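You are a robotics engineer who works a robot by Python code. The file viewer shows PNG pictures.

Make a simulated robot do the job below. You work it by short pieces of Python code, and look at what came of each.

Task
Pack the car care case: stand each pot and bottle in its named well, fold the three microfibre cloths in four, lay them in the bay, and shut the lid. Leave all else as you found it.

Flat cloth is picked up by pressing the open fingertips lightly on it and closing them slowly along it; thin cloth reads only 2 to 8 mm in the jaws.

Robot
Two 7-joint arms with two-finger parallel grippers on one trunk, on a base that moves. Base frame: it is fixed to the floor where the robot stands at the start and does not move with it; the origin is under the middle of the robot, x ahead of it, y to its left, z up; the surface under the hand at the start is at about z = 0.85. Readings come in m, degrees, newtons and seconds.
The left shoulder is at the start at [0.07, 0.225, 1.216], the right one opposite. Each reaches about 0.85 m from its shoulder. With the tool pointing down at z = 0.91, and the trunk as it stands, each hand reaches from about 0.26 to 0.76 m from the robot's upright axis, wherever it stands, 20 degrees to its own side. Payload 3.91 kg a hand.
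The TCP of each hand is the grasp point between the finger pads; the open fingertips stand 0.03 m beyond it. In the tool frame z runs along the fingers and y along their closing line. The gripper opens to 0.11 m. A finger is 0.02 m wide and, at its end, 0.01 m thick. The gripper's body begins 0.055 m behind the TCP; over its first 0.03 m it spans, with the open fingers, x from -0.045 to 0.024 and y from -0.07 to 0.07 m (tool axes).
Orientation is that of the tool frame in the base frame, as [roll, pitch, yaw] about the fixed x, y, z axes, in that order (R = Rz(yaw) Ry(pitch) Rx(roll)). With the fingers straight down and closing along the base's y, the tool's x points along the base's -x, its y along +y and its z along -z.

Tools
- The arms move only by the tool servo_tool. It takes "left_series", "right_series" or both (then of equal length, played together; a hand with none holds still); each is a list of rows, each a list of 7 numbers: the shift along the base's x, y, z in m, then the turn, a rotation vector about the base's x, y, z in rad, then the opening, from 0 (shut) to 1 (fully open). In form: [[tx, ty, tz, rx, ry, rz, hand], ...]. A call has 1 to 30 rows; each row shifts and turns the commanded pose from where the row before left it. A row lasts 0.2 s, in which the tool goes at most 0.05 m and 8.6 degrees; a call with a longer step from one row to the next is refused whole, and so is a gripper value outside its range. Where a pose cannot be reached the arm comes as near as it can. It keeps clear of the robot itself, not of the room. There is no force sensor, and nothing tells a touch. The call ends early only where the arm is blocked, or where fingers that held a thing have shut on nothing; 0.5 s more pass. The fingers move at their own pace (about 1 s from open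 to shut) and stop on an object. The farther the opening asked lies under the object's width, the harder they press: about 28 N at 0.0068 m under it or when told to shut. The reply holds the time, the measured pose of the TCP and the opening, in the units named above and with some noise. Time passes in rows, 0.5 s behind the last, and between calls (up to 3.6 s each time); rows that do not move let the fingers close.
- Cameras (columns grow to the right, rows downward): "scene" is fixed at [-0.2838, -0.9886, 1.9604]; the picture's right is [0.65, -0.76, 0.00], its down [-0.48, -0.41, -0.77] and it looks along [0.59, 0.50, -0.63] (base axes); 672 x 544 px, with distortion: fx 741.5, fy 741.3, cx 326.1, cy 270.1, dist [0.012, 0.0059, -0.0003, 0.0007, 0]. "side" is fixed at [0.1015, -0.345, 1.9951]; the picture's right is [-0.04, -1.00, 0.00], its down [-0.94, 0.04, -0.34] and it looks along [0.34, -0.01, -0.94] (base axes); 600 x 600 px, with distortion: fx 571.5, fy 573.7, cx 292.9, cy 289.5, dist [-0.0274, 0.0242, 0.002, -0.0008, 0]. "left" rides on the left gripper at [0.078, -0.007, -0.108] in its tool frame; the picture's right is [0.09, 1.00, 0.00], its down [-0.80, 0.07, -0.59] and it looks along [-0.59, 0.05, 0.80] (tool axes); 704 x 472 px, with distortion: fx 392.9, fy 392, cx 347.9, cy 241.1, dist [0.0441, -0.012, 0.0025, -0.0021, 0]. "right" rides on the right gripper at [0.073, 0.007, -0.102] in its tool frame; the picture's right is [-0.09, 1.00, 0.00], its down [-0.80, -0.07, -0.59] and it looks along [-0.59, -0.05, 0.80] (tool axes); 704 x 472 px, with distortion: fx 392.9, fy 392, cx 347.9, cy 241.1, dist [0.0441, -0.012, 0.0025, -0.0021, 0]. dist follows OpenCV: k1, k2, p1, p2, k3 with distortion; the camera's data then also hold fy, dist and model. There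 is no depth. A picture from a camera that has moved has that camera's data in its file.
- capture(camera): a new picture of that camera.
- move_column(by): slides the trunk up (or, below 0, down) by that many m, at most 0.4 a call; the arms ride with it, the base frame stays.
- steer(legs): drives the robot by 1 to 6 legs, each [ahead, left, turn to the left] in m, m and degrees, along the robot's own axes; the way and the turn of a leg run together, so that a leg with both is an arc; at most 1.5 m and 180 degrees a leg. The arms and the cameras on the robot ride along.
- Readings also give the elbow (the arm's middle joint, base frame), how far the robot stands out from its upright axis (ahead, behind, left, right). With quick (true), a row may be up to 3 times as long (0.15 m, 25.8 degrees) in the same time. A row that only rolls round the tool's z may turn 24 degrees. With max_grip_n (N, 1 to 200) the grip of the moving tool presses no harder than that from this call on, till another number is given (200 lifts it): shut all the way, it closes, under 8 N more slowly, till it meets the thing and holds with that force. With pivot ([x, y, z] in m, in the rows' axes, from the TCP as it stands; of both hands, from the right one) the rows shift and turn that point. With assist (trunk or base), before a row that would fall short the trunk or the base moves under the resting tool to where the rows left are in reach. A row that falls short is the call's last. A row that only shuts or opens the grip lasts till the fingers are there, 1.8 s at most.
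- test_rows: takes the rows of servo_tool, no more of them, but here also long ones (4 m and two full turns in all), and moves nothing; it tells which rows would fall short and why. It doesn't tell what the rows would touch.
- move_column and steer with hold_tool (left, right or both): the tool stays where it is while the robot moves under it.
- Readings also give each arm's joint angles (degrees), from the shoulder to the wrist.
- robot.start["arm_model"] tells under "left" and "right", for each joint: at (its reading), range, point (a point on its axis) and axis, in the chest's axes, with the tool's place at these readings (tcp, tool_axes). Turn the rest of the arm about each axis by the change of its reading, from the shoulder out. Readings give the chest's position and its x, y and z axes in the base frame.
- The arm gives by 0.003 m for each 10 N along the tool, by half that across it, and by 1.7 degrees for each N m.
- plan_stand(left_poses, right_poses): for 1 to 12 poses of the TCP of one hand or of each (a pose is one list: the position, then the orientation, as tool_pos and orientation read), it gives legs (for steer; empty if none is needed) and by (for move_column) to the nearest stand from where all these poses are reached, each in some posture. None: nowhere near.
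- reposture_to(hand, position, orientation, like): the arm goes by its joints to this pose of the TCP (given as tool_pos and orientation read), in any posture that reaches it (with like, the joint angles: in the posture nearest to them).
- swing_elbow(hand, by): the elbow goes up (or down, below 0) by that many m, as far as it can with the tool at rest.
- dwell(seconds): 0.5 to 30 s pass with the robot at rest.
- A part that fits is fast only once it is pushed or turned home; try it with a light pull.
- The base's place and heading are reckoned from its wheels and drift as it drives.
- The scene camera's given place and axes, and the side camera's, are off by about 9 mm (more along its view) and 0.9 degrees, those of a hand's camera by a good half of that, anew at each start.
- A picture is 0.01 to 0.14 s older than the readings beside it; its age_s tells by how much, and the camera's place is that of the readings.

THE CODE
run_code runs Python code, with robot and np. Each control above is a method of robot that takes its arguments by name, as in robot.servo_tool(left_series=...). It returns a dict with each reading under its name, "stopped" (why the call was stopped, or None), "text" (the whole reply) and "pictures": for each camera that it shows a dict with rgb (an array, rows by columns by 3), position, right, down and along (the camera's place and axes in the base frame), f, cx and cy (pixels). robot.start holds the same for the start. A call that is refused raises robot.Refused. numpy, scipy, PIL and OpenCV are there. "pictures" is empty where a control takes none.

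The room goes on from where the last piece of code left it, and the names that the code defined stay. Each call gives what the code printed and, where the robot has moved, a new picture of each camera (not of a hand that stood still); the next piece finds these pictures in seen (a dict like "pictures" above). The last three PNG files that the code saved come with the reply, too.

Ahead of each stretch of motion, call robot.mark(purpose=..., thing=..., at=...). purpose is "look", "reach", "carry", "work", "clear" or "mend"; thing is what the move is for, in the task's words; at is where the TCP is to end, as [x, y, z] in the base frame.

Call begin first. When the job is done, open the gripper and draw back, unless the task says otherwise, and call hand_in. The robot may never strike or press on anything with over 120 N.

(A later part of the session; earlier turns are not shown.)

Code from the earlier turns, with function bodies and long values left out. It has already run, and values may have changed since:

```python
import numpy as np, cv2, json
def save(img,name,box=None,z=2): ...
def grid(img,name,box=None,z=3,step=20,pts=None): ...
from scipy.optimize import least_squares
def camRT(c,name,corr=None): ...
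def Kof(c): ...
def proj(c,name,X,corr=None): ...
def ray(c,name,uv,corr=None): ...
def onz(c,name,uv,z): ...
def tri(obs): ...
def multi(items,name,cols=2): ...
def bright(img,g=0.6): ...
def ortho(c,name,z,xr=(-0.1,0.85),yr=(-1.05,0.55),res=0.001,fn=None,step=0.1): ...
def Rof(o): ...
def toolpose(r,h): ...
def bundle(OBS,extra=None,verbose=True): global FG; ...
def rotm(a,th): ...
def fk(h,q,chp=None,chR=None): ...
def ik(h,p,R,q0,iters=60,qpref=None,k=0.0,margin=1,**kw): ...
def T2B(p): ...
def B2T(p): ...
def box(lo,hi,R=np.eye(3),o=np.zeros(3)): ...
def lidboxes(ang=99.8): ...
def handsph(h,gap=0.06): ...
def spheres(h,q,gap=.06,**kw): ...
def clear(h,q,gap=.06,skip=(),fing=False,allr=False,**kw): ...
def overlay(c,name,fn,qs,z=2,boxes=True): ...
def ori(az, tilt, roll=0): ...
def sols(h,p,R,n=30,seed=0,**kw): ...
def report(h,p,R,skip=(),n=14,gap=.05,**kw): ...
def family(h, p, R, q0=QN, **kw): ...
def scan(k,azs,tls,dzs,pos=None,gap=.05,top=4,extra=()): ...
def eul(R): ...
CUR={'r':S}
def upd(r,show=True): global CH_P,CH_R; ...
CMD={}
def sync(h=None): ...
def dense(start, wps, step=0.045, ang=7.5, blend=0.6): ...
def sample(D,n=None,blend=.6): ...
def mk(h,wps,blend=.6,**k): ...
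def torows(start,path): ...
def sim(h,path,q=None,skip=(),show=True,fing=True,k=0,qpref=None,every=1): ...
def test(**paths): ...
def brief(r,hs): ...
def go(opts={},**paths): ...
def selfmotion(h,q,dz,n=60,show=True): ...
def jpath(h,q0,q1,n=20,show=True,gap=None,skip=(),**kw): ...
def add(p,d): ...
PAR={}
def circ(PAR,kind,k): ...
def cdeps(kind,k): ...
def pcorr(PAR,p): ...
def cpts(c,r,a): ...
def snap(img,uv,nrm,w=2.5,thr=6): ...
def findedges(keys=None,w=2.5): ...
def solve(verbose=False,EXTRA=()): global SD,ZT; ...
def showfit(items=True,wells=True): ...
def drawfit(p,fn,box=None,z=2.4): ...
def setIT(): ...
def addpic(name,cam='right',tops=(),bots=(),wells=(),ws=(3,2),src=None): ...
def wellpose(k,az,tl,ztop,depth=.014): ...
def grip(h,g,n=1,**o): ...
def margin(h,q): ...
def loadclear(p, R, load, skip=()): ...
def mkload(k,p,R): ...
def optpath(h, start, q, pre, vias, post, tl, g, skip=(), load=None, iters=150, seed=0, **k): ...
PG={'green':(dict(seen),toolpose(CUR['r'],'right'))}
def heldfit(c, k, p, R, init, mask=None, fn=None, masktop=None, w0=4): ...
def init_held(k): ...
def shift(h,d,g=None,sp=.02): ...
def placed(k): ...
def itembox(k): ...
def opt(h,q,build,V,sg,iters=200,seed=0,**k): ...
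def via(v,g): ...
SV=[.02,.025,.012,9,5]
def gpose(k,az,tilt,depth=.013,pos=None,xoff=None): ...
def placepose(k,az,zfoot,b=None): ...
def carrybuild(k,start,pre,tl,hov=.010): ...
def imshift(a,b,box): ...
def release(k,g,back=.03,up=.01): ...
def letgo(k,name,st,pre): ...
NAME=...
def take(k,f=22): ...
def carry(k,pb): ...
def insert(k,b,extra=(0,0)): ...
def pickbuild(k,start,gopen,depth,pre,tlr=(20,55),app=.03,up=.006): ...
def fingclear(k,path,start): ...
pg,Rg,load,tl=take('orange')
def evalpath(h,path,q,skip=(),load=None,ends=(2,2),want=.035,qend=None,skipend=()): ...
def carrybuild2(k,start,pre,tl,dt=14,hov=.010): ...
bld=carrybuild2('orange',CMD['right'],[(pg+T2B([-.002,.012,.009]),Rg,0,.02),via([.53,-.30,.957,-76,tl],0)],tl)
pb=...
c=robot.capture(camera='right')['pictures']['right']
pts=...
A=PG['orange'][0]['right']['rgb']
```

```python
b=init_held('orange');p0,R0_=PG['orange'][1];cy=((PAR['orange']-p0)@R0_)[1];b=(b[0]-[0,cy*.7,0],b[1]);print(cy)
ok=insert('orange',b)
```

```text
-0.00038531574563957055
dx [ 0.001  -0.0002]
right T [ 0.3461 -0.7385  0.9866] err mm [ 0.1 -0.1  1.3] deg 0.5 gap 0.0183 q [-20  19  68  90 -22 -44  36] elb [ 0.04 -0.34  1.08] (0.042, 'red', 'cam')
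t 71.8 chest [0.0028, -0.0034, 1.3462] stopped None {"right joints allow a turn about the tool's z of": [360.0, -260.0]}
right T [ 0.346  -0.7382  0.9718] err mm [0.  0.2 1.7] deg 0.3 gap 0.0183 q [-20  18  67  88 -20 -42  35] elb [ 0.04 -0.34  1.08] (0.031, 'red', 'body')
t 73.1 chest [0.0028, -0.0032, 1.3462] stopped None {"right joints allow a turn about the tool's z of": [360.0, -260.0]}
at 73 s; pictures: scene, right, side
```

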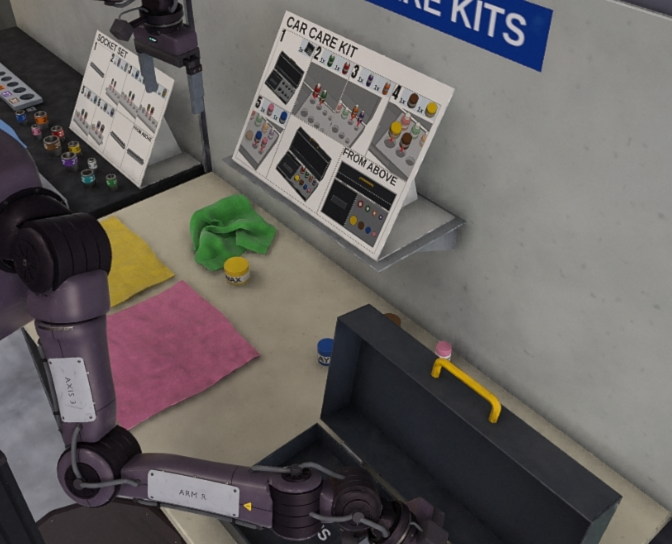

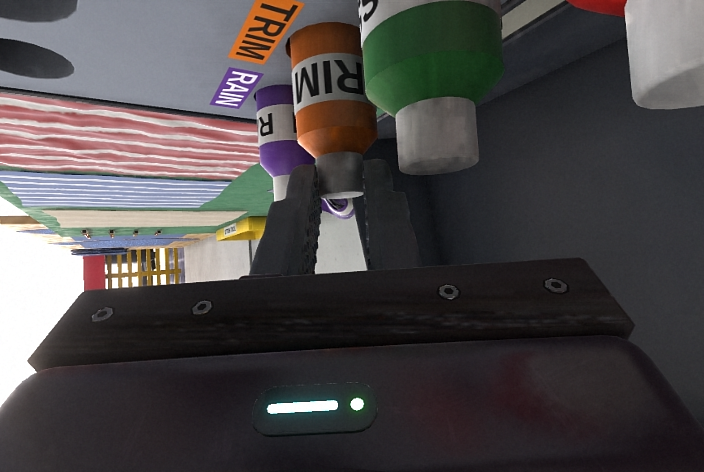

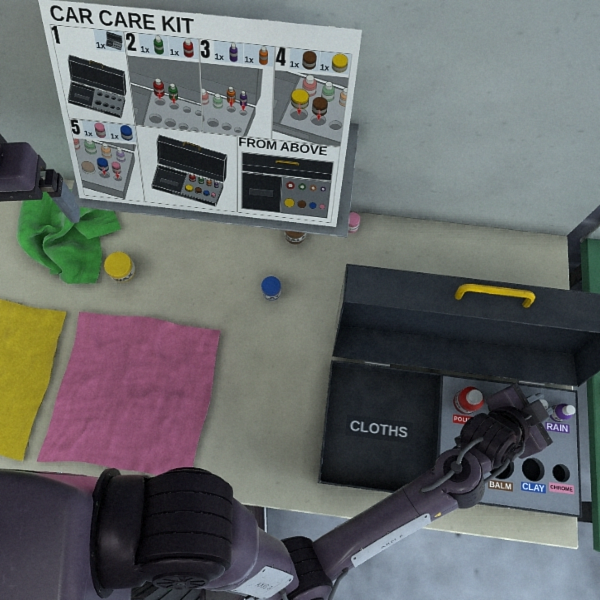

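```python
placed('orange')
st,pre=release('orange',.31,.015,.025)
def pickbuild(k,start,gopen,depth,pre,tlr=(20,55),app=.03,up=.006):
    def b(V):
        tl=float(np.clip(V[1],*tlr));pg,Rg=gpose(k,V[0],tl,depth);t0=np.degrees(np.arccos(-start[1][2,2]))
        vs=[[*V[i:i+4],np.clip(V[i+4],min(tl,t0)-5,max(tl,t0)+5)] for i in range(2,len(V),5)]
        return sample(dense(start,list(pre)+[via(v,gopen) for v in vs]+[(pg-Rg[:,2]*app+[0,0,up],Rg,gopen),(pg,Rg,gopen,.02)]))
    return b
bld=pickbuild('brown',st,.66,.015,pre,(28,42),app=.028,up=0)
pa,qe,V=opt('right',CUR['r']['right_joint angles'],bld,[-20,35,.31,-.58,1.02,-70,42,.35,-.31,.98,-55,33,.52,-.23,.96,-25,35],[5,3]+SV*3,iters=400,skipend=('brown','orange'),ends=(3,4))
sim('right',pa,skip=('brown',),every=1);test(right=pa);print(fingclear('brown',pa[-6:],pa[-7]),clear('right',qe,.07,('brown',),True,True)[:6])
```

```text
V [-32.097, 38.888, 0.301, -0.573, 1.024, -73.106, 52.134, 0.332, -0.357, 0.985, -59.529, 32.66, 0.48, -0.22, 0.954, -2.71, 32.52] cost 23.9 (0.022, 'shelf', 'j6') joint margin 7.8 q end [ 19.  12. -11.  72.  30. -60.  22.]
0 [ 0.345 -0.737  0.974] [-20  19  67  88 -20 -42  35] elb [ 0.04 -0.34  1.08] (-0.002, 'orange', 'finger') 
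1 [ 0.342 -0.73   0.99 ] [-21  17  68  92 -22 -44  36] elb [ 0.03 -0.33  1.08] (0.008, 'orange', 'finger') 
2 [ 0.334 -0.705  1.006] [-22  13  67 100 -20 -49  37] elb [ 0.02 -0.31  1.08] (0.02, 'green', 'finger') 
3 [ 0.324 -0.665  1.013] [-26   8  62 110 -10 -54  37] elb [-0.   -0.29  1.08] (0.029, 'green', 'finger') 
4 [ 0.314 -0.623  1.018] [-32   5  53 118   6 -58  35] elb [-0.03 -0.28  1.09] (0.031, 'red', 'finger') 
5 [ 0.306 -0.581  1.021] [-40   7  42 125  26 -62  32] elb [-0.06 -0.29  1.11] (0.044, 'red', 'finger') 
6 [ 0.307 -0.539  1.018] [-46  13  31 129  41 -66  30] elb [-0.08 -0.32  1.13] (0.074, 'red', 'finger') 
7 [ 0.312 -0.496  1.01 ] [-50  20  22 132  52 -70  29] elb [-0.07 -0.35  1.15] (0.088, 'lidfront', 'body') 
8 [ 0.318 -0.454  1.002] [-52  34  11 134  65 -76  31] elb [-0.05 -0.41  1.18] (0.071, 'lidL', 'body') 
9 [ 0.324 -0.411  0.995] [-52  49   0 135  72 -82  40] elb [ 0.   -0.46  1.21] (0.057, 'lidL', 'body') 
10 [ 0.332 -0.372  0.987] [-47  57  -9 136  70 -86  48] elb [ 0.04 -0.48  1.22] (0.04, 'lidL', 'finger') 
11 [ 0.346 -0.345  0.982] [-42  56 -13 136  65 -85  48] elb [ 0.05 -0.47  1.21] (0.04, 'lidL', 'finger') 
12 [ 0.365 -0.327  0.978] [-38  50 -14 135  61 -82  41] elb [ 0.04 -0.45  1.18] (0.052, 'lidL', 'finger') 
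13 [ 0.384 -0.309  0.974] [-36  41 -12 133  55 -78  31] elb [ 0.02 -0.42  1.15] (0.046, 'lidL', 'finger') 
14 [ 0.403 -0.292  0.97 ] [-34  31  -8 132  46 -74  23] elb [ 0.   -0.38  1.12] (0.034, 'lidL', 'finger') 
15 [ 0.422 -0.274  0.966] [-32  21  -4 130  35 -71  17] elb [-0.01 -0.34  1.1 ] (0.043, 'lidL', 'finger') 
16 [ 0.441 -0.256  0.962] [-29  13   0 128  24 -69  12] elb [-0.01 -0.3   1.08] (0.05, 'lidL', 'body') 
17 [ 0.46  -0.239  0.958] [-26   6   4 126  13 -68   8] elb [ 0.   -0.26  1.07] (0.06, 'lidL', 'body') 
18 [ 0.483 -0.226  0.954] [-21   3   5 122   7 -68   6] elb [ 0.02 -0.24  1.06] (0.052, 'blue', 'finger') 
19 [ 0.519 -0.226  0.949] [-14   7   2 115  13 -68   8] elb [ 0.06 -0.26  1.05] (0.037, 'blue', 'finger') 
20 [ 0.562 -0.232  0.943] [ -6  12  -4 106  21 -68  12] elb [ 0.11 -0.27  1.05] (0.033, 'blue', 'finger') 
21 [ 0.604 -0.239  0.938] [  4  14  -9  96  28 -67  16] elb [ 0.16 -0.28  1.06] (0.033, 'shelf', 'j6') 
22 [ 0.643 -0.245  0.931] [ 12  14 -13  84  32 -65  19] elb [ 0.2  -0.27  1.07] (0.022, 'shelf', 'j6') 
23 [ 0.666 -0.252  0.92 ] [ 17  13 -13  76  32 -62  21] elb [ 0.22 -0.26  1.07] (0.032, 'shelf', 'j6') 
24 [ 0.674 -0.256  0.91 ] [ 18  12 -12  73  31 -60  22] elb [ 0.23 -0.25  1.07] (0.033, 'table', 'finger') 
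25 [ 0.676 -0.257  0.908] [ 19  12 -11  72  30 -60  22] elb [ 0.23 -0.25  1.07] (0.031, 'table', 'finger') 
test: every row is in reach
[89, 48, 22, 12, 12, 12] [(0.031, 'table', 'finger'), (0.032, 'blue', 'cam'), (0.044, 'shelf', 'j6'), (0.044, 'wall', 'finger'), (0.057, 'sheet', 'j6'), (0.071, 'brR', 'j6')]
at 73 s; pictures: scene, side
```

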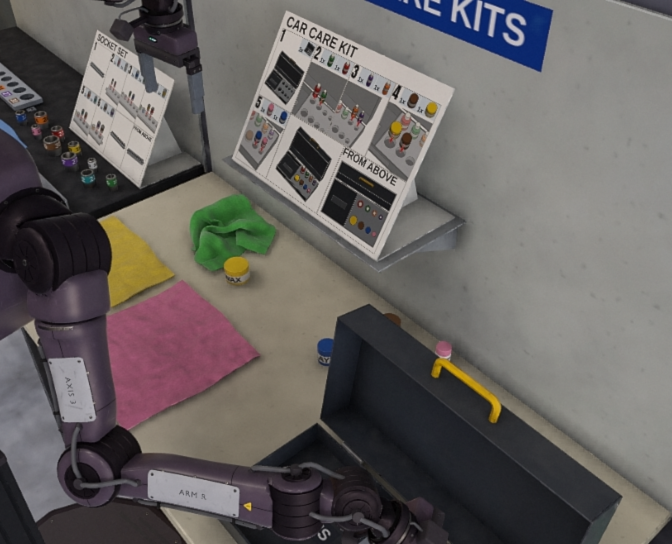

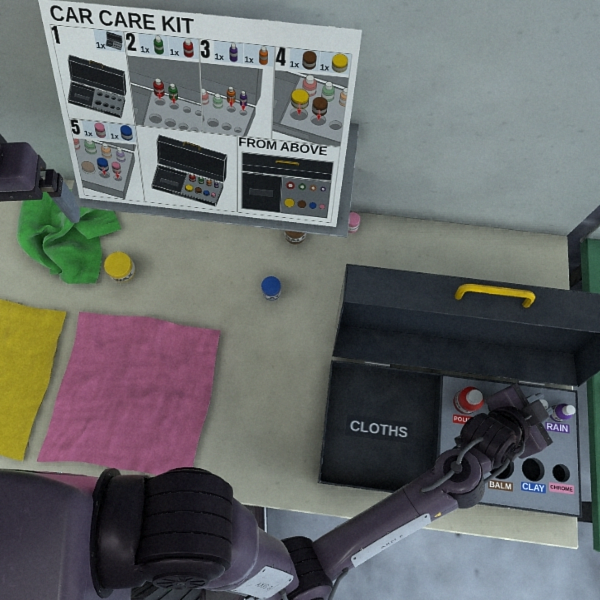

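```python
pa=mk('right',pre+[via([.30,-.60,1.025,-75,43],.35),via([.335,-.33,.985,-60,34],.66),via([.50,-.225,.953,-25,36],.66)])
print(evalpath('right',pa,CUR['r']['right_joint angles'],skipend=('orange',),ends=(3,0))[1:]);sim('right',pa,every=3)
letgo('orange',NAME['orange'],st,pre);test(right=pa)
robot.mark(purpose='reach',thing=NAME['brown'],at=gpose('brown',-30,38,.015)[0].tolist())
r=go(right=pa)
bld=pickbuild('brown',CMD['right'],.66,.015,[],(33,42),app=.022,up=0)
pa,qe,V=opt('right',CUR['r']['right_joint angles'],bld,[-28,38,.60,-.235,.938,-28,38],[4,2]+[.01,.01,.006,4,2],iters=120,skipend=('brown',),ends=(0,4))
sim('right',pa,skip=('brown',),every=1);print(fingclear('brown',pa,CMD['right']))
```

```text
((0.029, 'green', 'finger'), 4.7, array([ -9.8824,  40.3334, -17.3265, 117.54  ,  -3.8362, -76.996 ,  71.779 ]))
0 [ 0.345 -0.737  0.974] [-20  19  67  88 -20 -42  35] elb [ 0.04 -0.34  1.08] (-0.008, 'orange', 'finger') 
3 [ 0.32  -0.666  1.014] [-23   9  65 109 -17 -60  41] elb [ 0.01 -0.29  1.07] (0.029, 'green', 'finger') 
6 [ 0.308 -0.541  1.016] [-40   7  46 129   3 -75  50] elb [-0.06 -0.29  1.11] (0.067, 'red', 'finger') 
9 [ 0.324 -0.413  0.997] [-57  32  21 138  17 -82  73] elb [-0.07 -0.41  1.19] (0.056, 'lidL', 'body') 
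12 [ 0.372 -0.307  0.978] [-40  51  -4 136  13 -88  87] elb [ 0.04 -0.46  1.19] (0.06, 'bayL', 'finger') 
15 [ 0.473 -0.242  0.958] [-15  43 -16 122   0 -80  75] elb [ 0.1  -0.42  1.13] (0.047, 'blue', 'finger') 
17 [ 0.5   -0.225  0.953] [-10  40 -17 118  -4 -77  72] elb [ 0.12 -0.4   1.11] (0.039, 'blue', 'finger') 
right T [ 0.3458 -0.7379  0.9711] err mm [-0.1  0.5  1. ] deg 0.5 gap 0.0344 q [-20  18  67  88 -20 -42  35] elb [ 0.04 -0.34  1.08] (0.03, 'red', 'body')
t 74.8 chest [0.0028, -0.0032, 1.3462] stopped None {"right joints allow a turn about the tool's z of": [360.0, -260.0]}
test: every row is in reach
right T [ 0.4996 -0.2243  0.954 ] err mm [-0.3  0.7  1. ] deg 0.2 gap 0.0725 q [-10  42 -18 118  -6 -78  75] elb [ 0.12 -0.41  1.12] (0.084, 'lidL', 'body')
t 78.8 chest [0.0037, -0.002, 1.3462] stopped None {"right joints allow a turn about the tool's z of": [200.0, -340.0]}
V [-36.502, 41.609, 0.603, -0.242, 0.931, -23.378, 47.956] cost 6.1 (0.029, 'shelf', 'j6') joint margin 27.5 q end [ 25.  32. -36.  73.   1. -67.  75.]
0 [ 0.506 -0.226  0.952] [ -9  42 -18 117  -6 -76  75] elb [ 0.12 -0.4   1.12] (0.038, 'blue', 'finger') 
1 [ 0.533 -0.23   0.946] [ -3  44 -24 112  -4 -73  76] elb [ 0.15 -0.41  1.13] (0.031, 'blue', 'finger') 
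2 [ 0.574 -0.237  0.937] [  6  46 -33 104   1 -68  77] elb [ 0.18 -0.41  1.14] (0.036, 'blue', 'finger') 
3 [ 0.611 -0.242  0.93 ] [ 14  44 -37  95   3 -67  76] elb [ 0.21 -0.39  1.13] (0.042, 'shelf', 'j6') 
4 [ 0.643 -0.245  0.926] [ 19  38 -36  86   2 -69  75] elb [ 0.23 -0.37  1.12] (0.029, 'shelf', 'j6') 
5 [ 0.665 -0.25   0.918] [ 24  33 -35  78   1 -69  75] elb [ 0.25 -0.34  1.12] (0.033, 'shelf', 'j6') 
6 [ 0.674 -0.254  0.91 ] [ 25  32 -35  74   1 -67  75] elb [ 0.26 -0.34  1.12] (0.033, 'table', 'finger') 
7 [ 0.675 -0.255  0.908] [ 25  32 -36  73   1 -67  75] elb [ 0.26 -0.34  1.12] (0.031, 'table', 'finger') 
[135, 108, 69, 37, 18, 11, 11, 12]
at 79 s; pictures: scene, right, side
```

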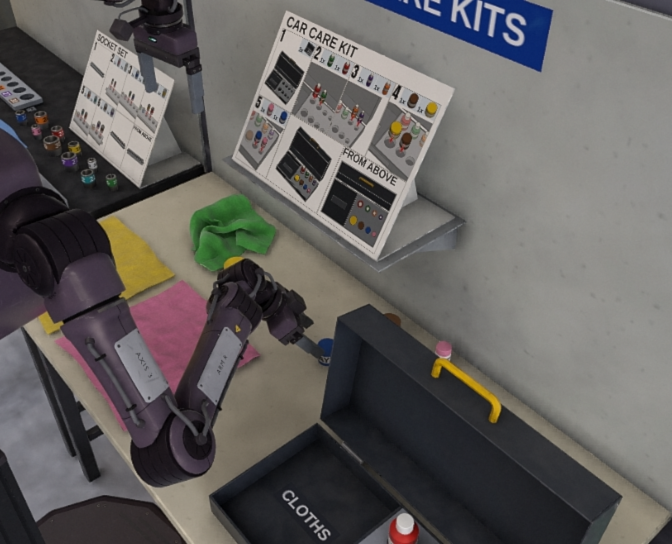

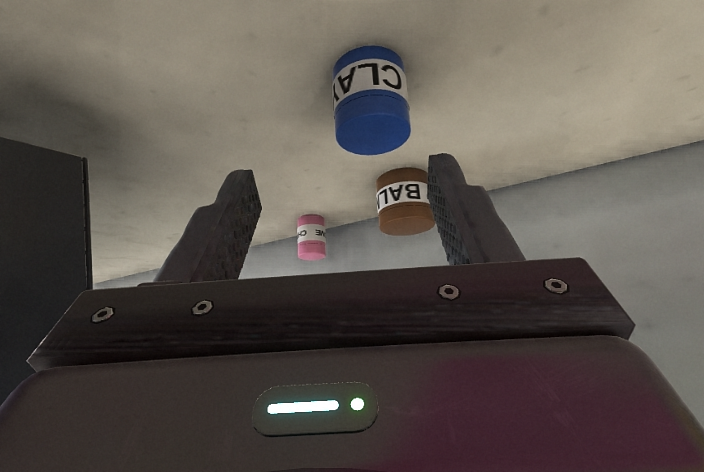

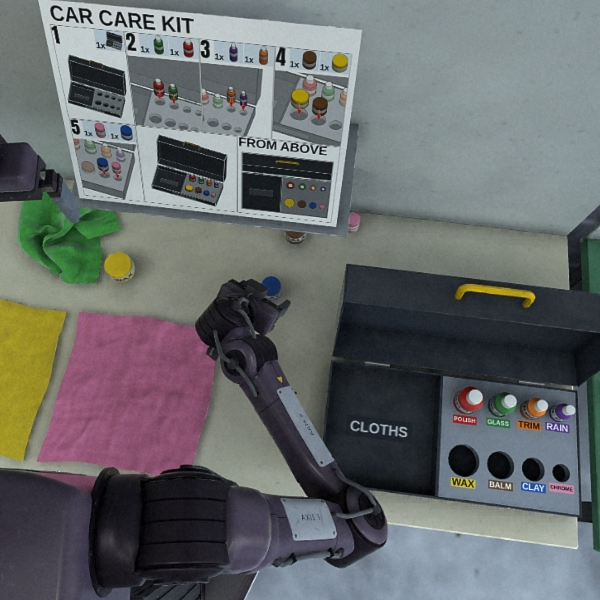

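```python
addpic('r14',tops=['blue','pink',('brown',lambda x,y:x<428)],bots=['blue','pink',('brown',lambda x,y:x<424)],ws=(3,2))
pa=bld([-34,40.5,.603,-.24,.932,-28,42]);print(evalpath('right',pa,CUR['r']['right_joint angles'],skip=('brown',),ends=(0,3))[1:],fingclear('brown',pa,CMD['right']))
robot.mark(purpose='reach',thing=NAME['brown'],at=pa[-1][0].tolist());r=go(right=pa)
c0=robot.capture(camera='right')['pictures']
addpic('r15',tops=['brown'],bots=['brown'],src=c0,ws=(3,2));drawfit('r15','a.png',(50,0,480,280),3.5)
p,R=toolpose(r,'right');print('cap in tool',(PAR['brown']-p)@R,PAR['brown'],PAR['rad_brown'])
```

```text
((0.023, 'shelf', 'j6'), 27.4, array([ 24.1889,  32.0042, -32.659 ,  74.2119,  -1.765 , -65.656 ,  73.8696])) [136, 113, 76, 41, 18, 11, 11, 12]
right T [ 0.6753 -0.2555  0.9085] err mm [0.1 0.7 0.5] deg 0.1 gap 0.0725 q [ 23  32 -32  76   0 -66  72] elb [ 0.25 -0.34  1.11] (0.035, 'blue', 'cam')
t 80.7 chest [0.0048, -0.0021, 1.3462] stopped None {"right joints allow a turn about the tool's z of": [180.0, -360.0]}
cap in tool [-0.0011 -0.0006  0.0201] [ 0.6335 -0.3735  0.8939] [0.0239 0.0234]
at 81 s; pictures: scene, right, side, a.png
```

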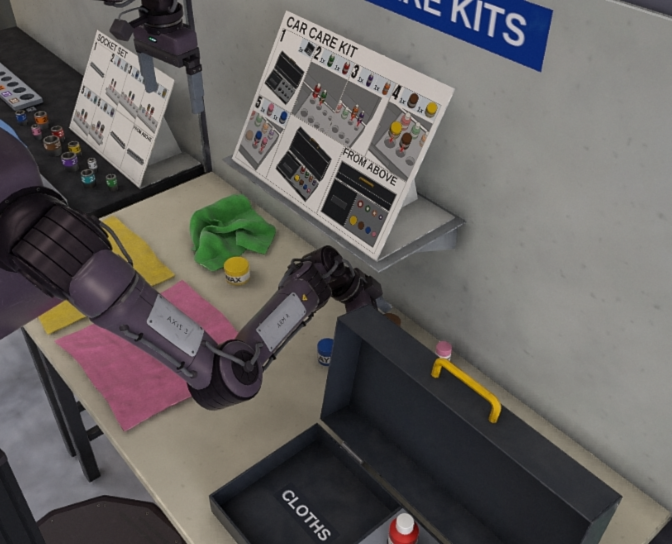

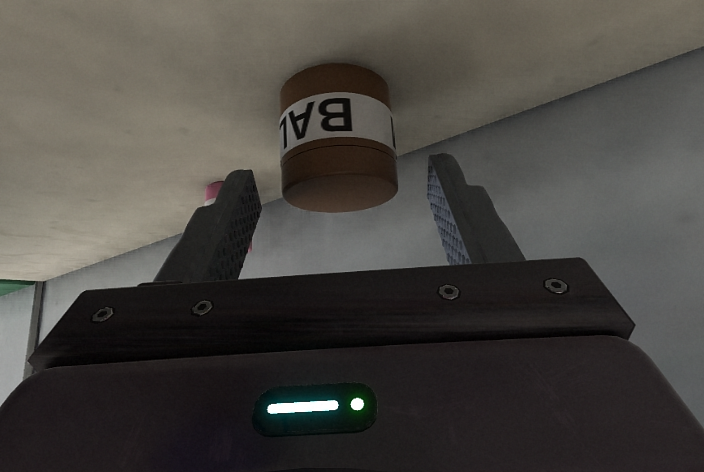

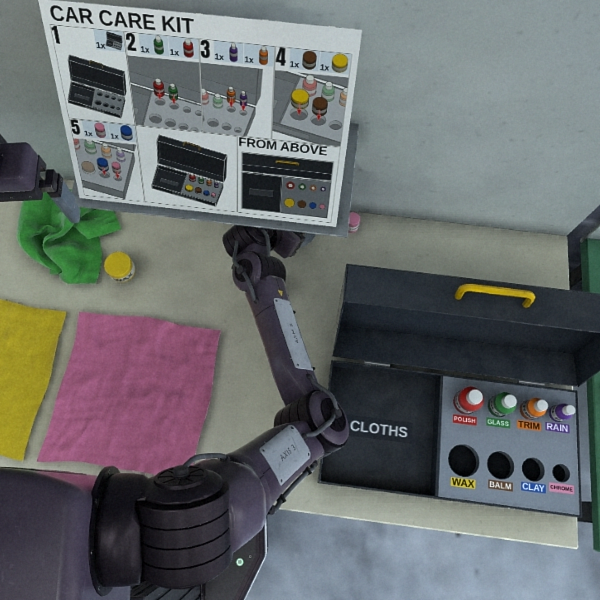

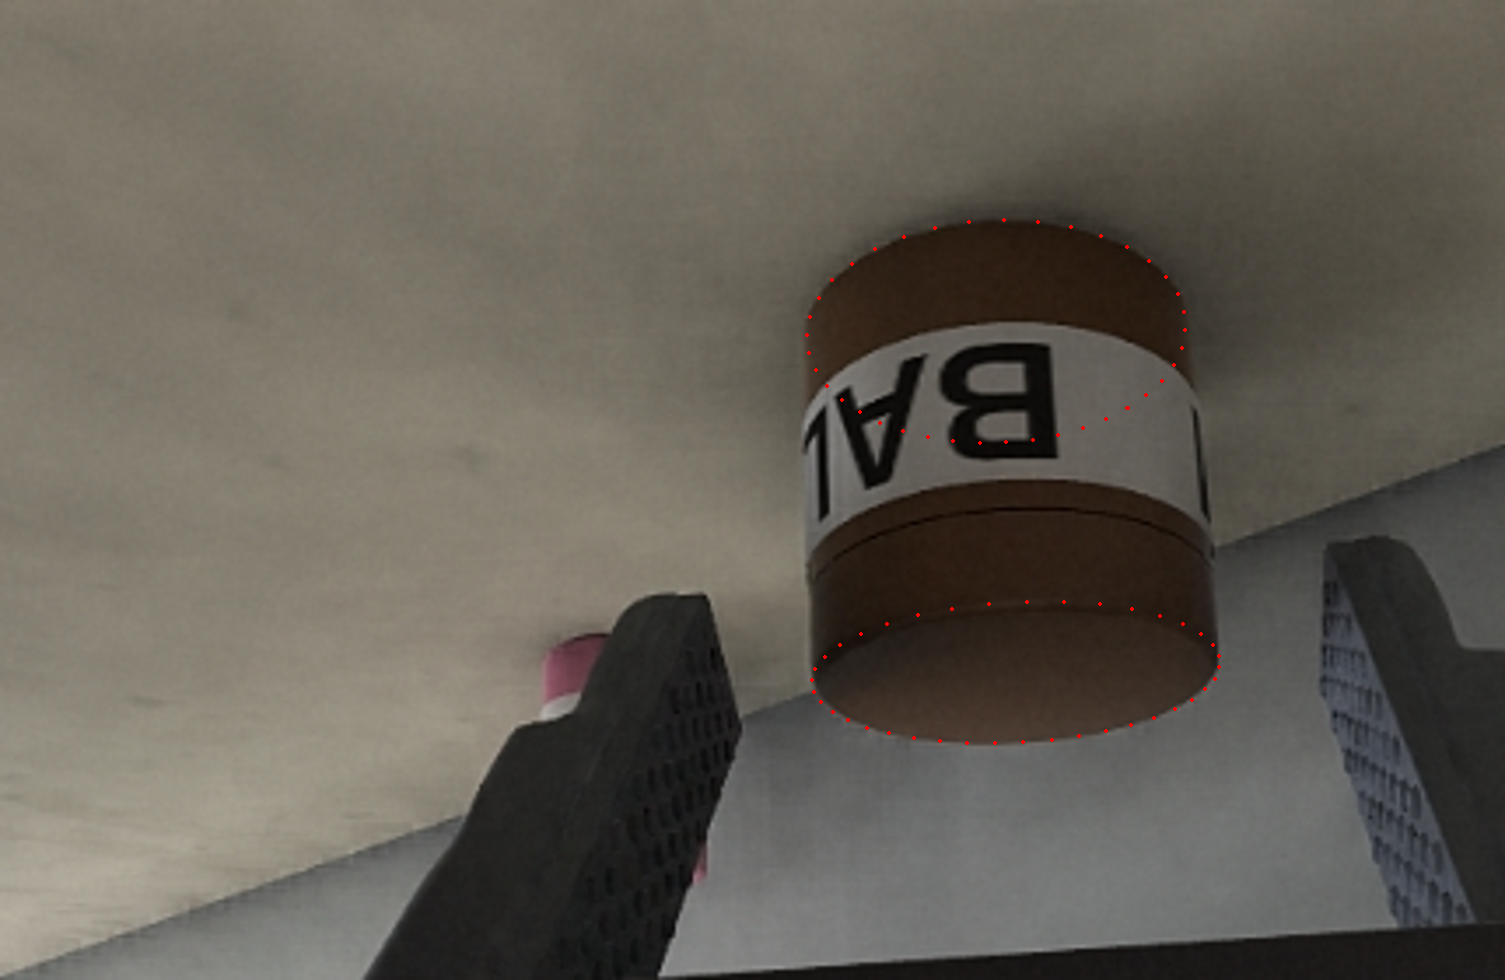

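```python
pg,Rg,load,tl=take('brown')
bld=carrybuild2('brown',CMD['right'],[(pg+T2B([-.012,.003,.013]),Rg,0,.02)],tl,dt=4)
pb,qe,V=opt('right',CUR['r']['right_joint angles'],bld,[-85,.61,-.245,.945,-30,40,.52,-.235,.975,-35,40,.345,-.31,.975,-70,38,.27,-.52,.98,-90,40],[6]+[.012,.02,.008,7,2]*4,iters=400,skip=('brown',),load=load,ends=(3,3))
sim('right',pb,skip=('brown',),every=1);test(right=pb);print([loadclear(p,R,load,('brown',))[:2] for p,R,g in pb])
q,_=ik('right',pb[-1][0]-[0,0,.029],pb[-1][1],qe);print(clear('right',q,.065,('brown',),True,True)[:4])
```

```text
right T [ 0.6752 -0.2564  0.9086] err mm [-0.2 -0.1  0.6] deg 0.2 gap 0.0471 q [ 23  32 -32  76   0 -66  72] elb [ 0.25 -0.34  1.11] (0.034, 'blue', 'cam')
t 82.4 chest [0.0052, -0.0022, 1.3461] stopped None {"right joints allow a turn about the tool's z of": [180.0, -360.0]}
V [-96.002, 0.581, -0.293, 0.925, -41.522, 45.838, 0.496, -0.288, 0.971, -52.808, 30.451, 0.381, -0.309, 0.972, -68.478, 46.513, 0.261, -0.508, 0.988, -107.384, 37.996] cost 14.2 (0.027, 'shelf', 'j6') joint margin 12.2 q end [-22.  12.  57. 100.  28. -71.  28.]
0 [ 0.673 -0.256  0.91 ] [ 23  32 -32  76   0 -66  72] elb [ 0.25 -0.34  1.11] (0.033, 'table', 'finger') 
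1 [ 0.659 -0.258  0.917] [ 21  33 -30  80   0 -69  73] elb [ 0.24 -0.35  1.11] (0.031, 'shelf', 'j6') 
2 [ 0.627 -0.271  0.923] [ 15  36 -28  88   1 -72  75] elb [ 0.21 -0.37  1.11] (0.027, 'shelf', 'j6') 
3 [ 0.588 -0.286  0.928] [  7  40 -25  96   3 -76  77] elb [ 0.19 -0.38  1.11] (0.034, 'shelf', 'j6') 
4 [ 0.548 -0.29   0.943] [  1  41 -21 104   5 -83  79] elb [ 0.16 -0.4   1.12] (0.036, 'lidL', 'body') 
5 [ 0.508 -0.29   0.962] [ -5  42 -19 113   7 -90  82] elb [ 0.14 -0.4   1.12] (0.04, 'lidL', 'body') 
6 [ 0.466 -0.294  0.971] [-10  47 -19 119  11 -95  87] elb [ 0.13 -0.42  1.14] (0.044, 'lidL', 'finger') 
7 [ 0.423 -0.302  0.972] [-15  53 -22 125  15 -99  96] elb [ 0.12 -0.45  1.16] (0.036, 'lidL', 'finger') 
8 [ 0.384 -0.317  0.973] [ -21   58  -22  128   19 -102  103] elb [ 0.11 -0.46  1.19] (0.035, 'lidL', 'finger') 
9 [ 0.357 -0.349  0.975] [ -32   59  -13  130   27 -102  101] elb [ 0.08 -0.47  1.2 ] (0.04, 'lidL', 'finger') 
10 [ 0.334 -0.387  0.978] [ -43   57   -3  131   36 -102   95] elb [ 0.05 -0.47  1.21] (0.035, 'lidL', 'body') 
11 [ 0.311 -0.425  0.981] [ -51   52    7  130   42 -101   88] elb [ 0.02 -0.47  1.21] (0.05, 'lidL', 'body') 
12 [ 0.288 -0.463  0.984] [ -54   44   15  128   46 -101   81] elb [-0.01 -0.45  1.21] (0.073, 'lidL', 'body') 
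13 [ 0.268 -0.503  0.986] [ -54   37   22  125   48 -100   73] elb [-0.04 -0.42  1.19] (0.089, 'bayF', 'finger') 
14 [ 0.259 -0.545  0.986] [-50  29  28 121  48 -96  62] elb [-0.05 -0.39  1.17] (0.066, 'tray', 'finger') 
15 [ 0.255 -0.589  0.984] [-42  21  36 115  45 -88  48] elb [-0.04 -0.36  1.13] (0.06, 'tray', 'finger') 
16 [ 0.252 -0.634  0.981] [-33  15  45 109  39 -81  36] elb [-0.02 -0.32  1.1 ] (0.056, 'red', 'body') 
17 [ 0.25  -0.671  0.977] [-25  13  54 104  32 -75  30] elb [ 0.01 -0.31  1.08] (0.049, 'red', 'body') 
18 [ 0.249 -0.686  0.969] [-22  12  56 101  29 -72  28] elb [ 0.02 -0.3   1.07] (0.043, 'red', 'body') 
19 [ 0.249 -0.687  0.967] [-22  12  57 100  28 -71  28] elb [ 0.03 -0.3   1.07] (0.041, 'red', 'body') 
test: every row is in reach
[(0.002, 'table'), (0.01, 'table'), (0.015, 'table'), (0.02, 'table'), (0.028, 'blue'), (0.034, 'blue'), (0.041, 'lidL'), (0.032, 'lidL'), (0.024, 'lidL'), (0.022, 'bayL'), (0.026, 'bayL'), (0.052, 'bayL'), (0.075, 'table'), (0.058, 'tray'), (0.032, 'tray'), (0.029, 'tray'), (0.027, 'tray'), (0.023, 'tray'), (0.016, 'tray'), (0.013, 'tray')]
[(0.015, 'tray', 'finger'), (0.018, 'red', 'body'), (0.036, 'green', 'body'), (0.058, 'orange', 'finger')]
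at 82 s; pictures: scene, right, side
```

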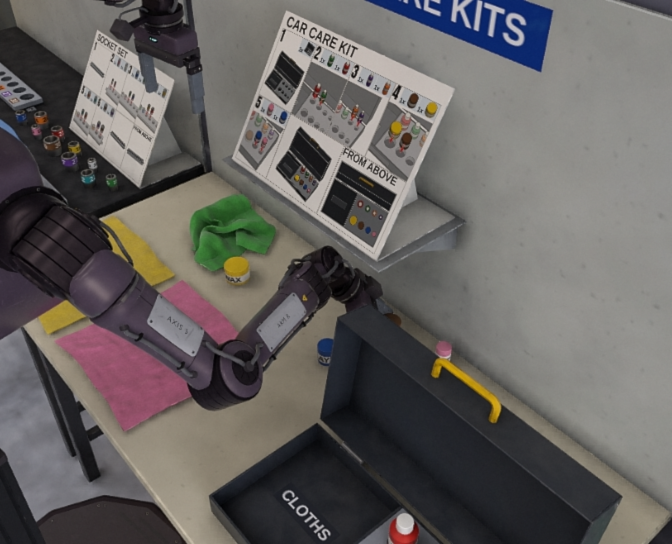

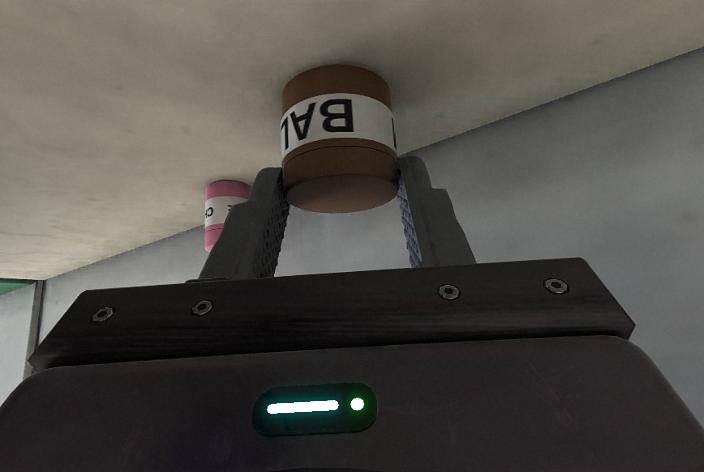

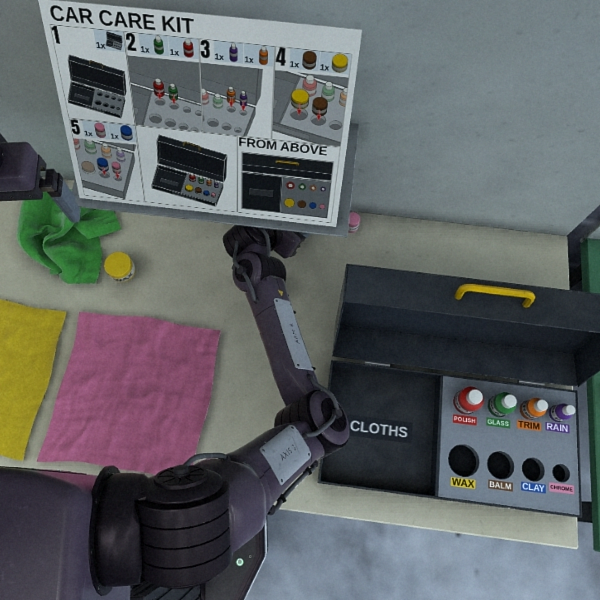

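```python
V[0]=-88;V[-2]=-100;pb=bld(V);print(evalpath('right',pb,CUR['r']['right_joint angles'],skip=('brown',),load=load,ends=(3,3))[1:])
b=carry('brown',pb)
```

```text
((0.027, 'shelf', 'j6'), 9.8, array([-16.4423,   6.0702,  64.7393, 102.4912,  17.6947, -66.8419,  20.8023]))
right T [ 0.2465 -0.6859  0.9681] err mm [-0.1  0.7  1.5] deg 0.3 gap 0.0468 q [-21   7  64 104  10 -68  32] elb [ 0.02 -0.28  1.07] (0.05, 'red', 'body')
t 86.9 chest [0.0028, -0.0026, 1.3456] stopped None {"right joints allow a turn about the tool's z of": [330.0, -300.0]}
held shift mm [-0.14 -0.12  0.56  0.25  0.59] tilt from upright 1.13 n [40, 36]
foot [ 0.1284 -0.7303  0.9095] well [ 0.1284 -0.7313  0.0251]
at 87 s; pictures: scene, right, side, a.png
```

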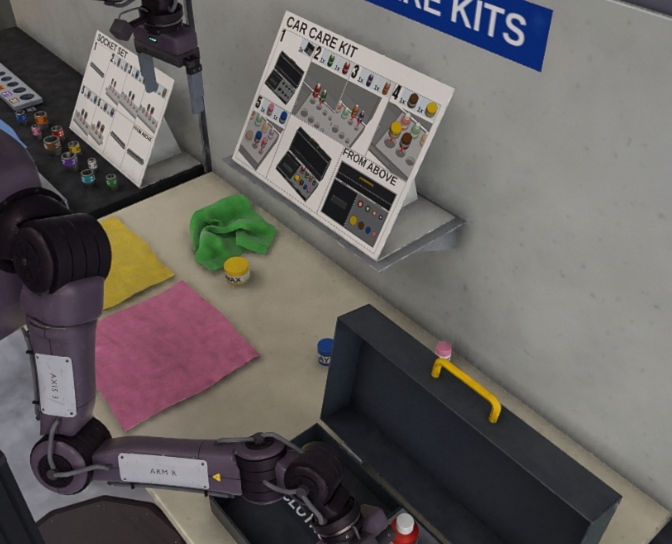

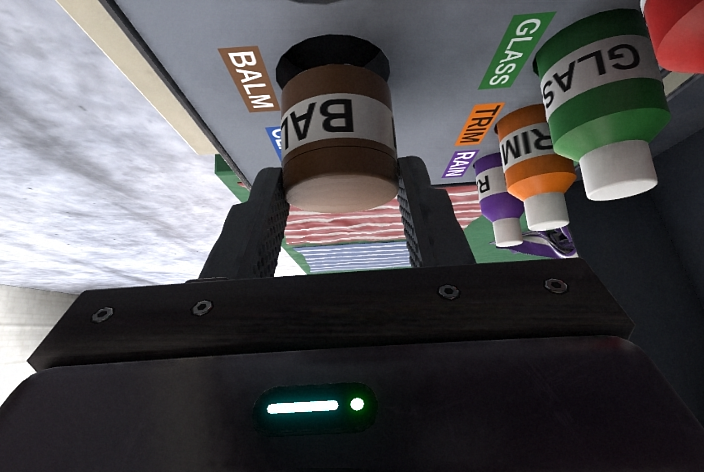

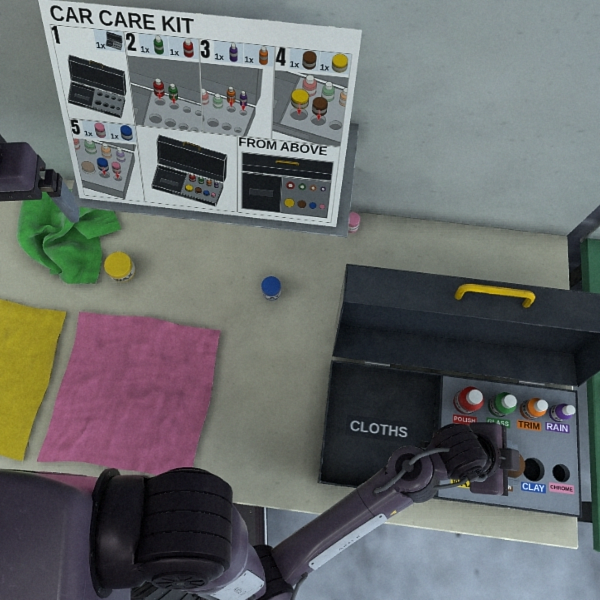

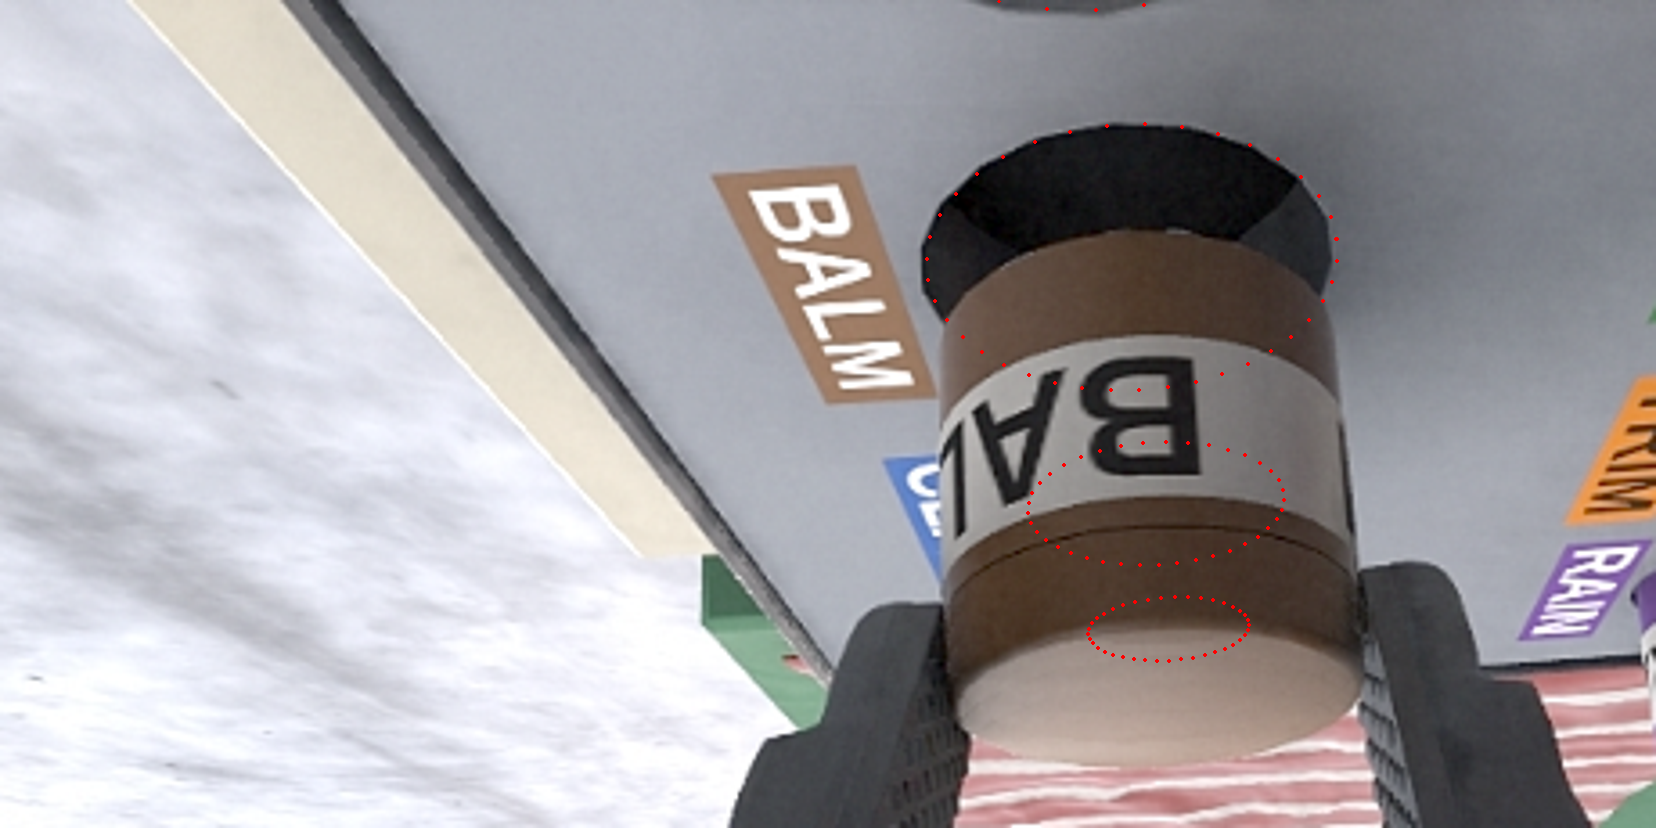

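```python
def wellfit(c,k,mask):
    cc,r=circ(PAR,'well',k);a=np.linspace(0,6.28,72);v=np.zeros(2)
    for w in(3,1.5):
        f=lambda v,a:proj(c,'right',cpts(cc+[*v,0],r,a));u=f(v,a);tg=f(v,a+.01)-u;tg/=np.linalg.norm(tg,axis=1,keepdims=True);nr=np.c_[tg[:,1],-tg[:,0]]
        e,ok=snap(c['rgb'],u,nr,w);ok&=mask(u[:,0],u[:,1])
        v=least_squares(lambda v:np.r_[((f(v,a)-e)*nr).sum(1)[ok]/.5,v/.002],v,loss='cauchy',x_scale=.001).x
    print('well offset mm',v*1000,ok.sum());return v
ex=wellfit(seen['right'],'brown',lambda x,y:y<78)
ok=insert('brown',b,ex)
```

```text
well offset mm [-0.6385  0.1206] 37
dx [-0.0007 -0.0009]
right T [ 0.2458 -0.6872  0.9505] err mm [-0.3  0.5  0.9] deg 0.4 gap 0.0471 q [-21   7  63 101  10 -66  33] elb [ 0.02 -0.28  1.07] (0.037, 'red', 'body')
t 88.0 chest [0.0027, -0.0026, 1.3456] stopped None {"right joints allow a turn about the tool's z of": [330.0, -300.0]}
right T [ 0.2458 -0.6868  0.938 ] err mm [-0.2  0.8  2.4] deg 0.2 gap 0.0468 q [-21   7  62 100  11 -64  33] elb [ 0.02 -0.28  1.07] (0.03, 'red', 'body')
t 89.0 chest [0.0024, -0.0021, 1.3457] stopped None {"right joints allow a turn about the tool's z of": [330.0, -300.0]}
at 89 s; pictures: scene, right, side
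```

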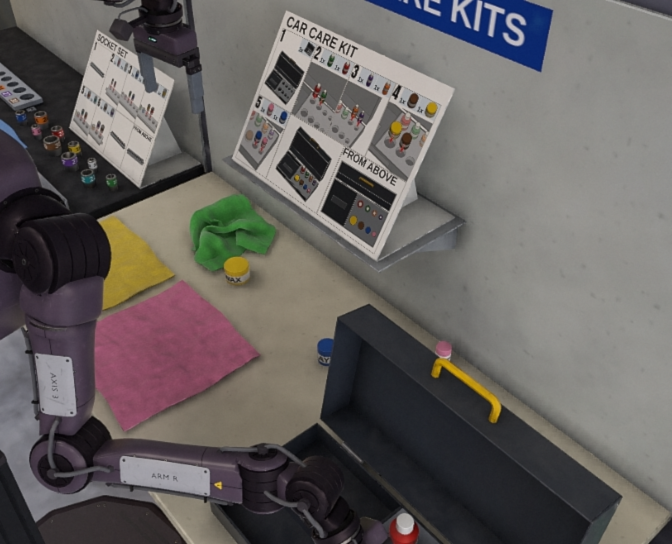

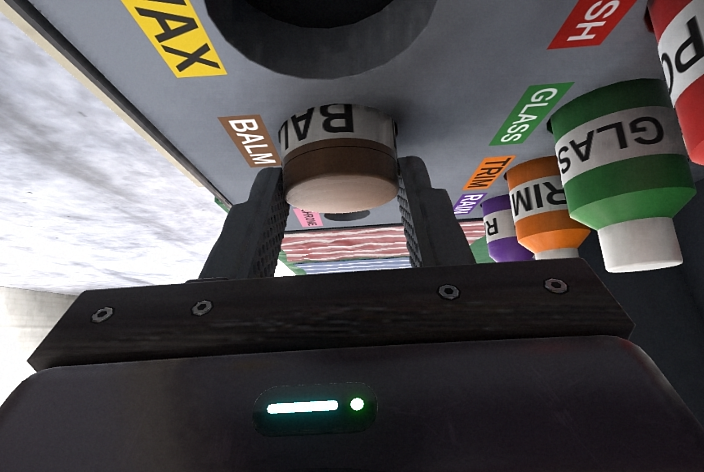

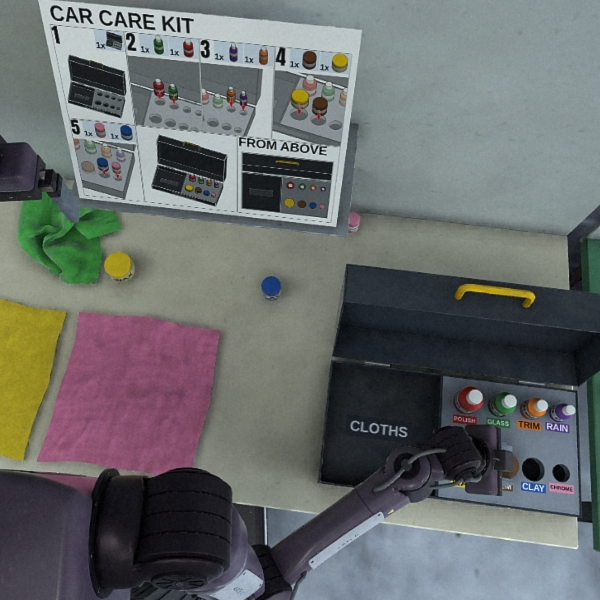

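```python
placed('brown')
st,pre=release('brown',.6,.02,.02)
bld=pickbuild('yellow',st,.72,.0145,pre,(28,38),app=.028,up=0)
pa,qe,V=opt('right',CUR['r']['right_joint angles'],bld,[28,33,.29,-.45,.98,-80,37,.40,-.15,.96,-10,35],[5,3]+SV*2,iters=300,skipend=('brown','yellow'),ends=(3,4))
sim('right',pa,skip=('yellow',),every=2);test(right=pa);print(fingclear('yellow',pa[-6:],pa[-7]),clear('right',qe,.08,('yellow',),True,True)[:6])
```

```text
V [31.248, 44.859, 0.28, -0.475, 0.959, -76.669, 29.771, 0.425, -0.148, 0.968, -11.354, 26.238] cost 16.0 (0.027, 'red', 'body') joint margin 7.8 q end [ 18.  13. -42.  86. -11. -55.  35.]
0 [ 0.246 -0.686  0.94 ] [-21   7  61  99  11 -64  33] elb [ 0.02 -0.28  1.07] (0.011, 'brown', 'finger') 
2 [ 0.25  -0.648  0.967] [-24   4  59 109  13 -70  32] elb [-0.   -0.27  1.07] (0.026, 'brown', 'finger') 
4 [ 0.265 -0.562  0.964] [-33  -1  47 121  19 -73  35] elb [-0.04 -0.25  1.09] (0.041, 'tray', 'finger') 
6 [ 0.282 -0.475  0.96 ] [-46   6  29 130  29 -75  41] elb [-0.09 -0.28  1.13] (0.064, 'bayF', 'finger') 
8 [ 0.314 -0.399  0.961] [-53  24  12 135  36 -75  48] elb [-0.08 -0.37  1.17] (0.039, 'bayL', 'finger') 
10 [ 0.347 -0.324  0.963] [-48  46  -5 136  40 -77  57] elb [ 0.   -0.45  1.19] (0.039, 'bayL', 'finger') 
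12 [ 0.381 -0.249  0.965] [-31  55 -23 135  32 -80  62] elb [ 0.07 -0.46  1.18] (0.08, 'lidL', 'finger') 
14 [ 0.414 -0.173  0.967] [-14  49 -33 132  21 -80  59] elb [ 0.11 -0.43  1.15] (0.089, 'table', 'finger') 
16 [ 0.45  -0.095  0.958] [ -3  39 -39 123  11 -76  51] elb [ 0.14 -0.39  1.1 ] (0.08, 'table', 'finger') 
18 [ 0.487 -0.014  0.943] [  5  27 -40 112   0 -69  44] elb [ 0.16 -0.33  1.08] (0.065, 'table', 'finger') 
20 [0.524 0.063 0.927] [ 13  17 -40  97 -10 -61  37] elb [ 0.2  -0.27  1.07] (0.05, 'table', 'finger') 
22 [0.545 0.09  0.905] [ 17  13 -42  87 -11 -55  35] elb [ 0.21 -0.25  1.07] (0.028, 'table', 'finger') 
23 [0.547 0.091 0.903] [ 18  13 -42  86 -11 -55  35] elb [ 0.22 -0.24  1.07] (0.026, 'table', 'finger') 
test: every row is in reach
[65, 36, 18, 11, 11, 12] [(0.026, 'table', 'finger'), (0.08, 'shelf', 'j6'), (0.101, 'sheet', 'j6'), (0.13, 'brL', 'body'), (0.15, 'bayL', 'elbow'), (0.153, 'bayF', 'elbow')]
at 89 s; pictures: scene, side
```

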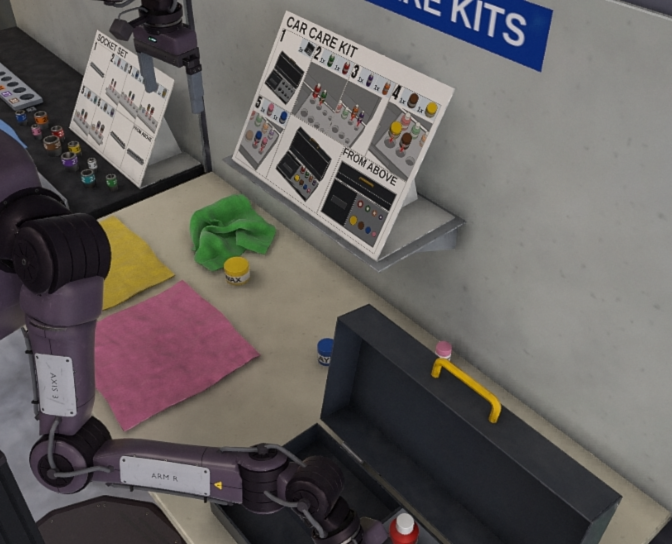

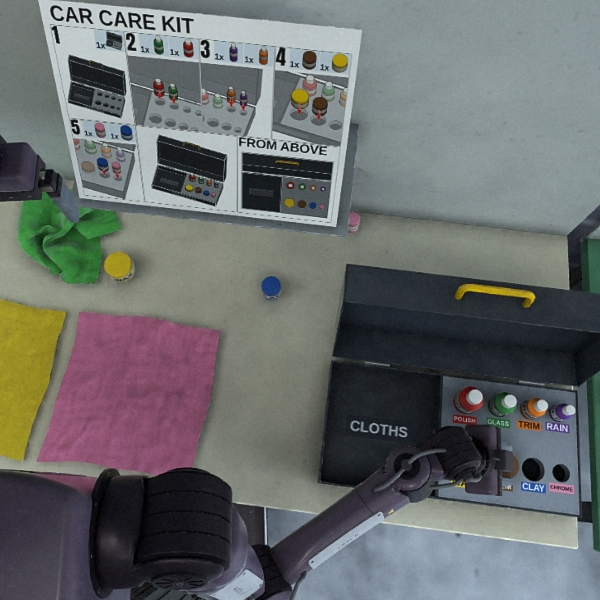

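```python
V[1]=35;V[4]=.968;pa=bld(V);print(evalpath('right',pa,CUR['r']['right_joint angles'],skipend=('brown','yellow'),ends=(3,4))[1:],fingclear('yellow',pa[-6:],pa[-7]))
letgo('brown',NAME['brown'],st,pre)
robot.mark(purpose='reach',thing=NAME['yellow'],at=pa[-1][0].tolist());r=go(right=pa)
c0=robot.capture(camera='right')['pictures']
addpic('r16',tops=['yellow'],bots=['yellow'],src=c0,ws=(3,2));drawfit('r16','a.png',(200,0,704,280),3.3)
p,R=toolpose(r,'right');print('cap in tool',(PAR['yellow']-p)@R,PAR['yellow'],PAR['rad_yellow'])
```

```text
((0.027, 'red', 'body'), 6.6, array([ 17.6371,   9.9963, -38.9469,  84.8301, -13.9142, -58.0152,  34.1004])) [57, 32, 17, 11, 11, 12]
right T [ 0.2456 -0.6867  0.9363] err mm [-0.4  1.   0.7] deg 0.3 gap 0.066 q [-21   7  62  99  11 -63  33] elb [ 0.02 -0.28  1.07] (0.029, 'red', 'body')
t 90.4 chest [0.0026, -0.0024, 1.3456] stopped None {"right joints allow a turn about the tool's z of": [330.0, -300.0]}
right T [0.5482 0.0918 0.9043] err mm [0.1 0.2 0.7] deg 0.4 gap 0.0787 q [ 18  11 -39  86 -15 -59  35] elb [ 0.22 -0.23  1.07] (0.058, 'yellow', 'body')
t 96.5 chest [0.0047, -0.0007, 1.3453] stopped None {"right joints allow a turn about the tool's z of": [70.0, -320.0]}
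cap in tool [ 0.0001 -0.0001  0.0195] [0.5661 0.0041 0.8882] [0.0278 0.0274]
at 96 s; pictures: scene, right, side, a.png
```

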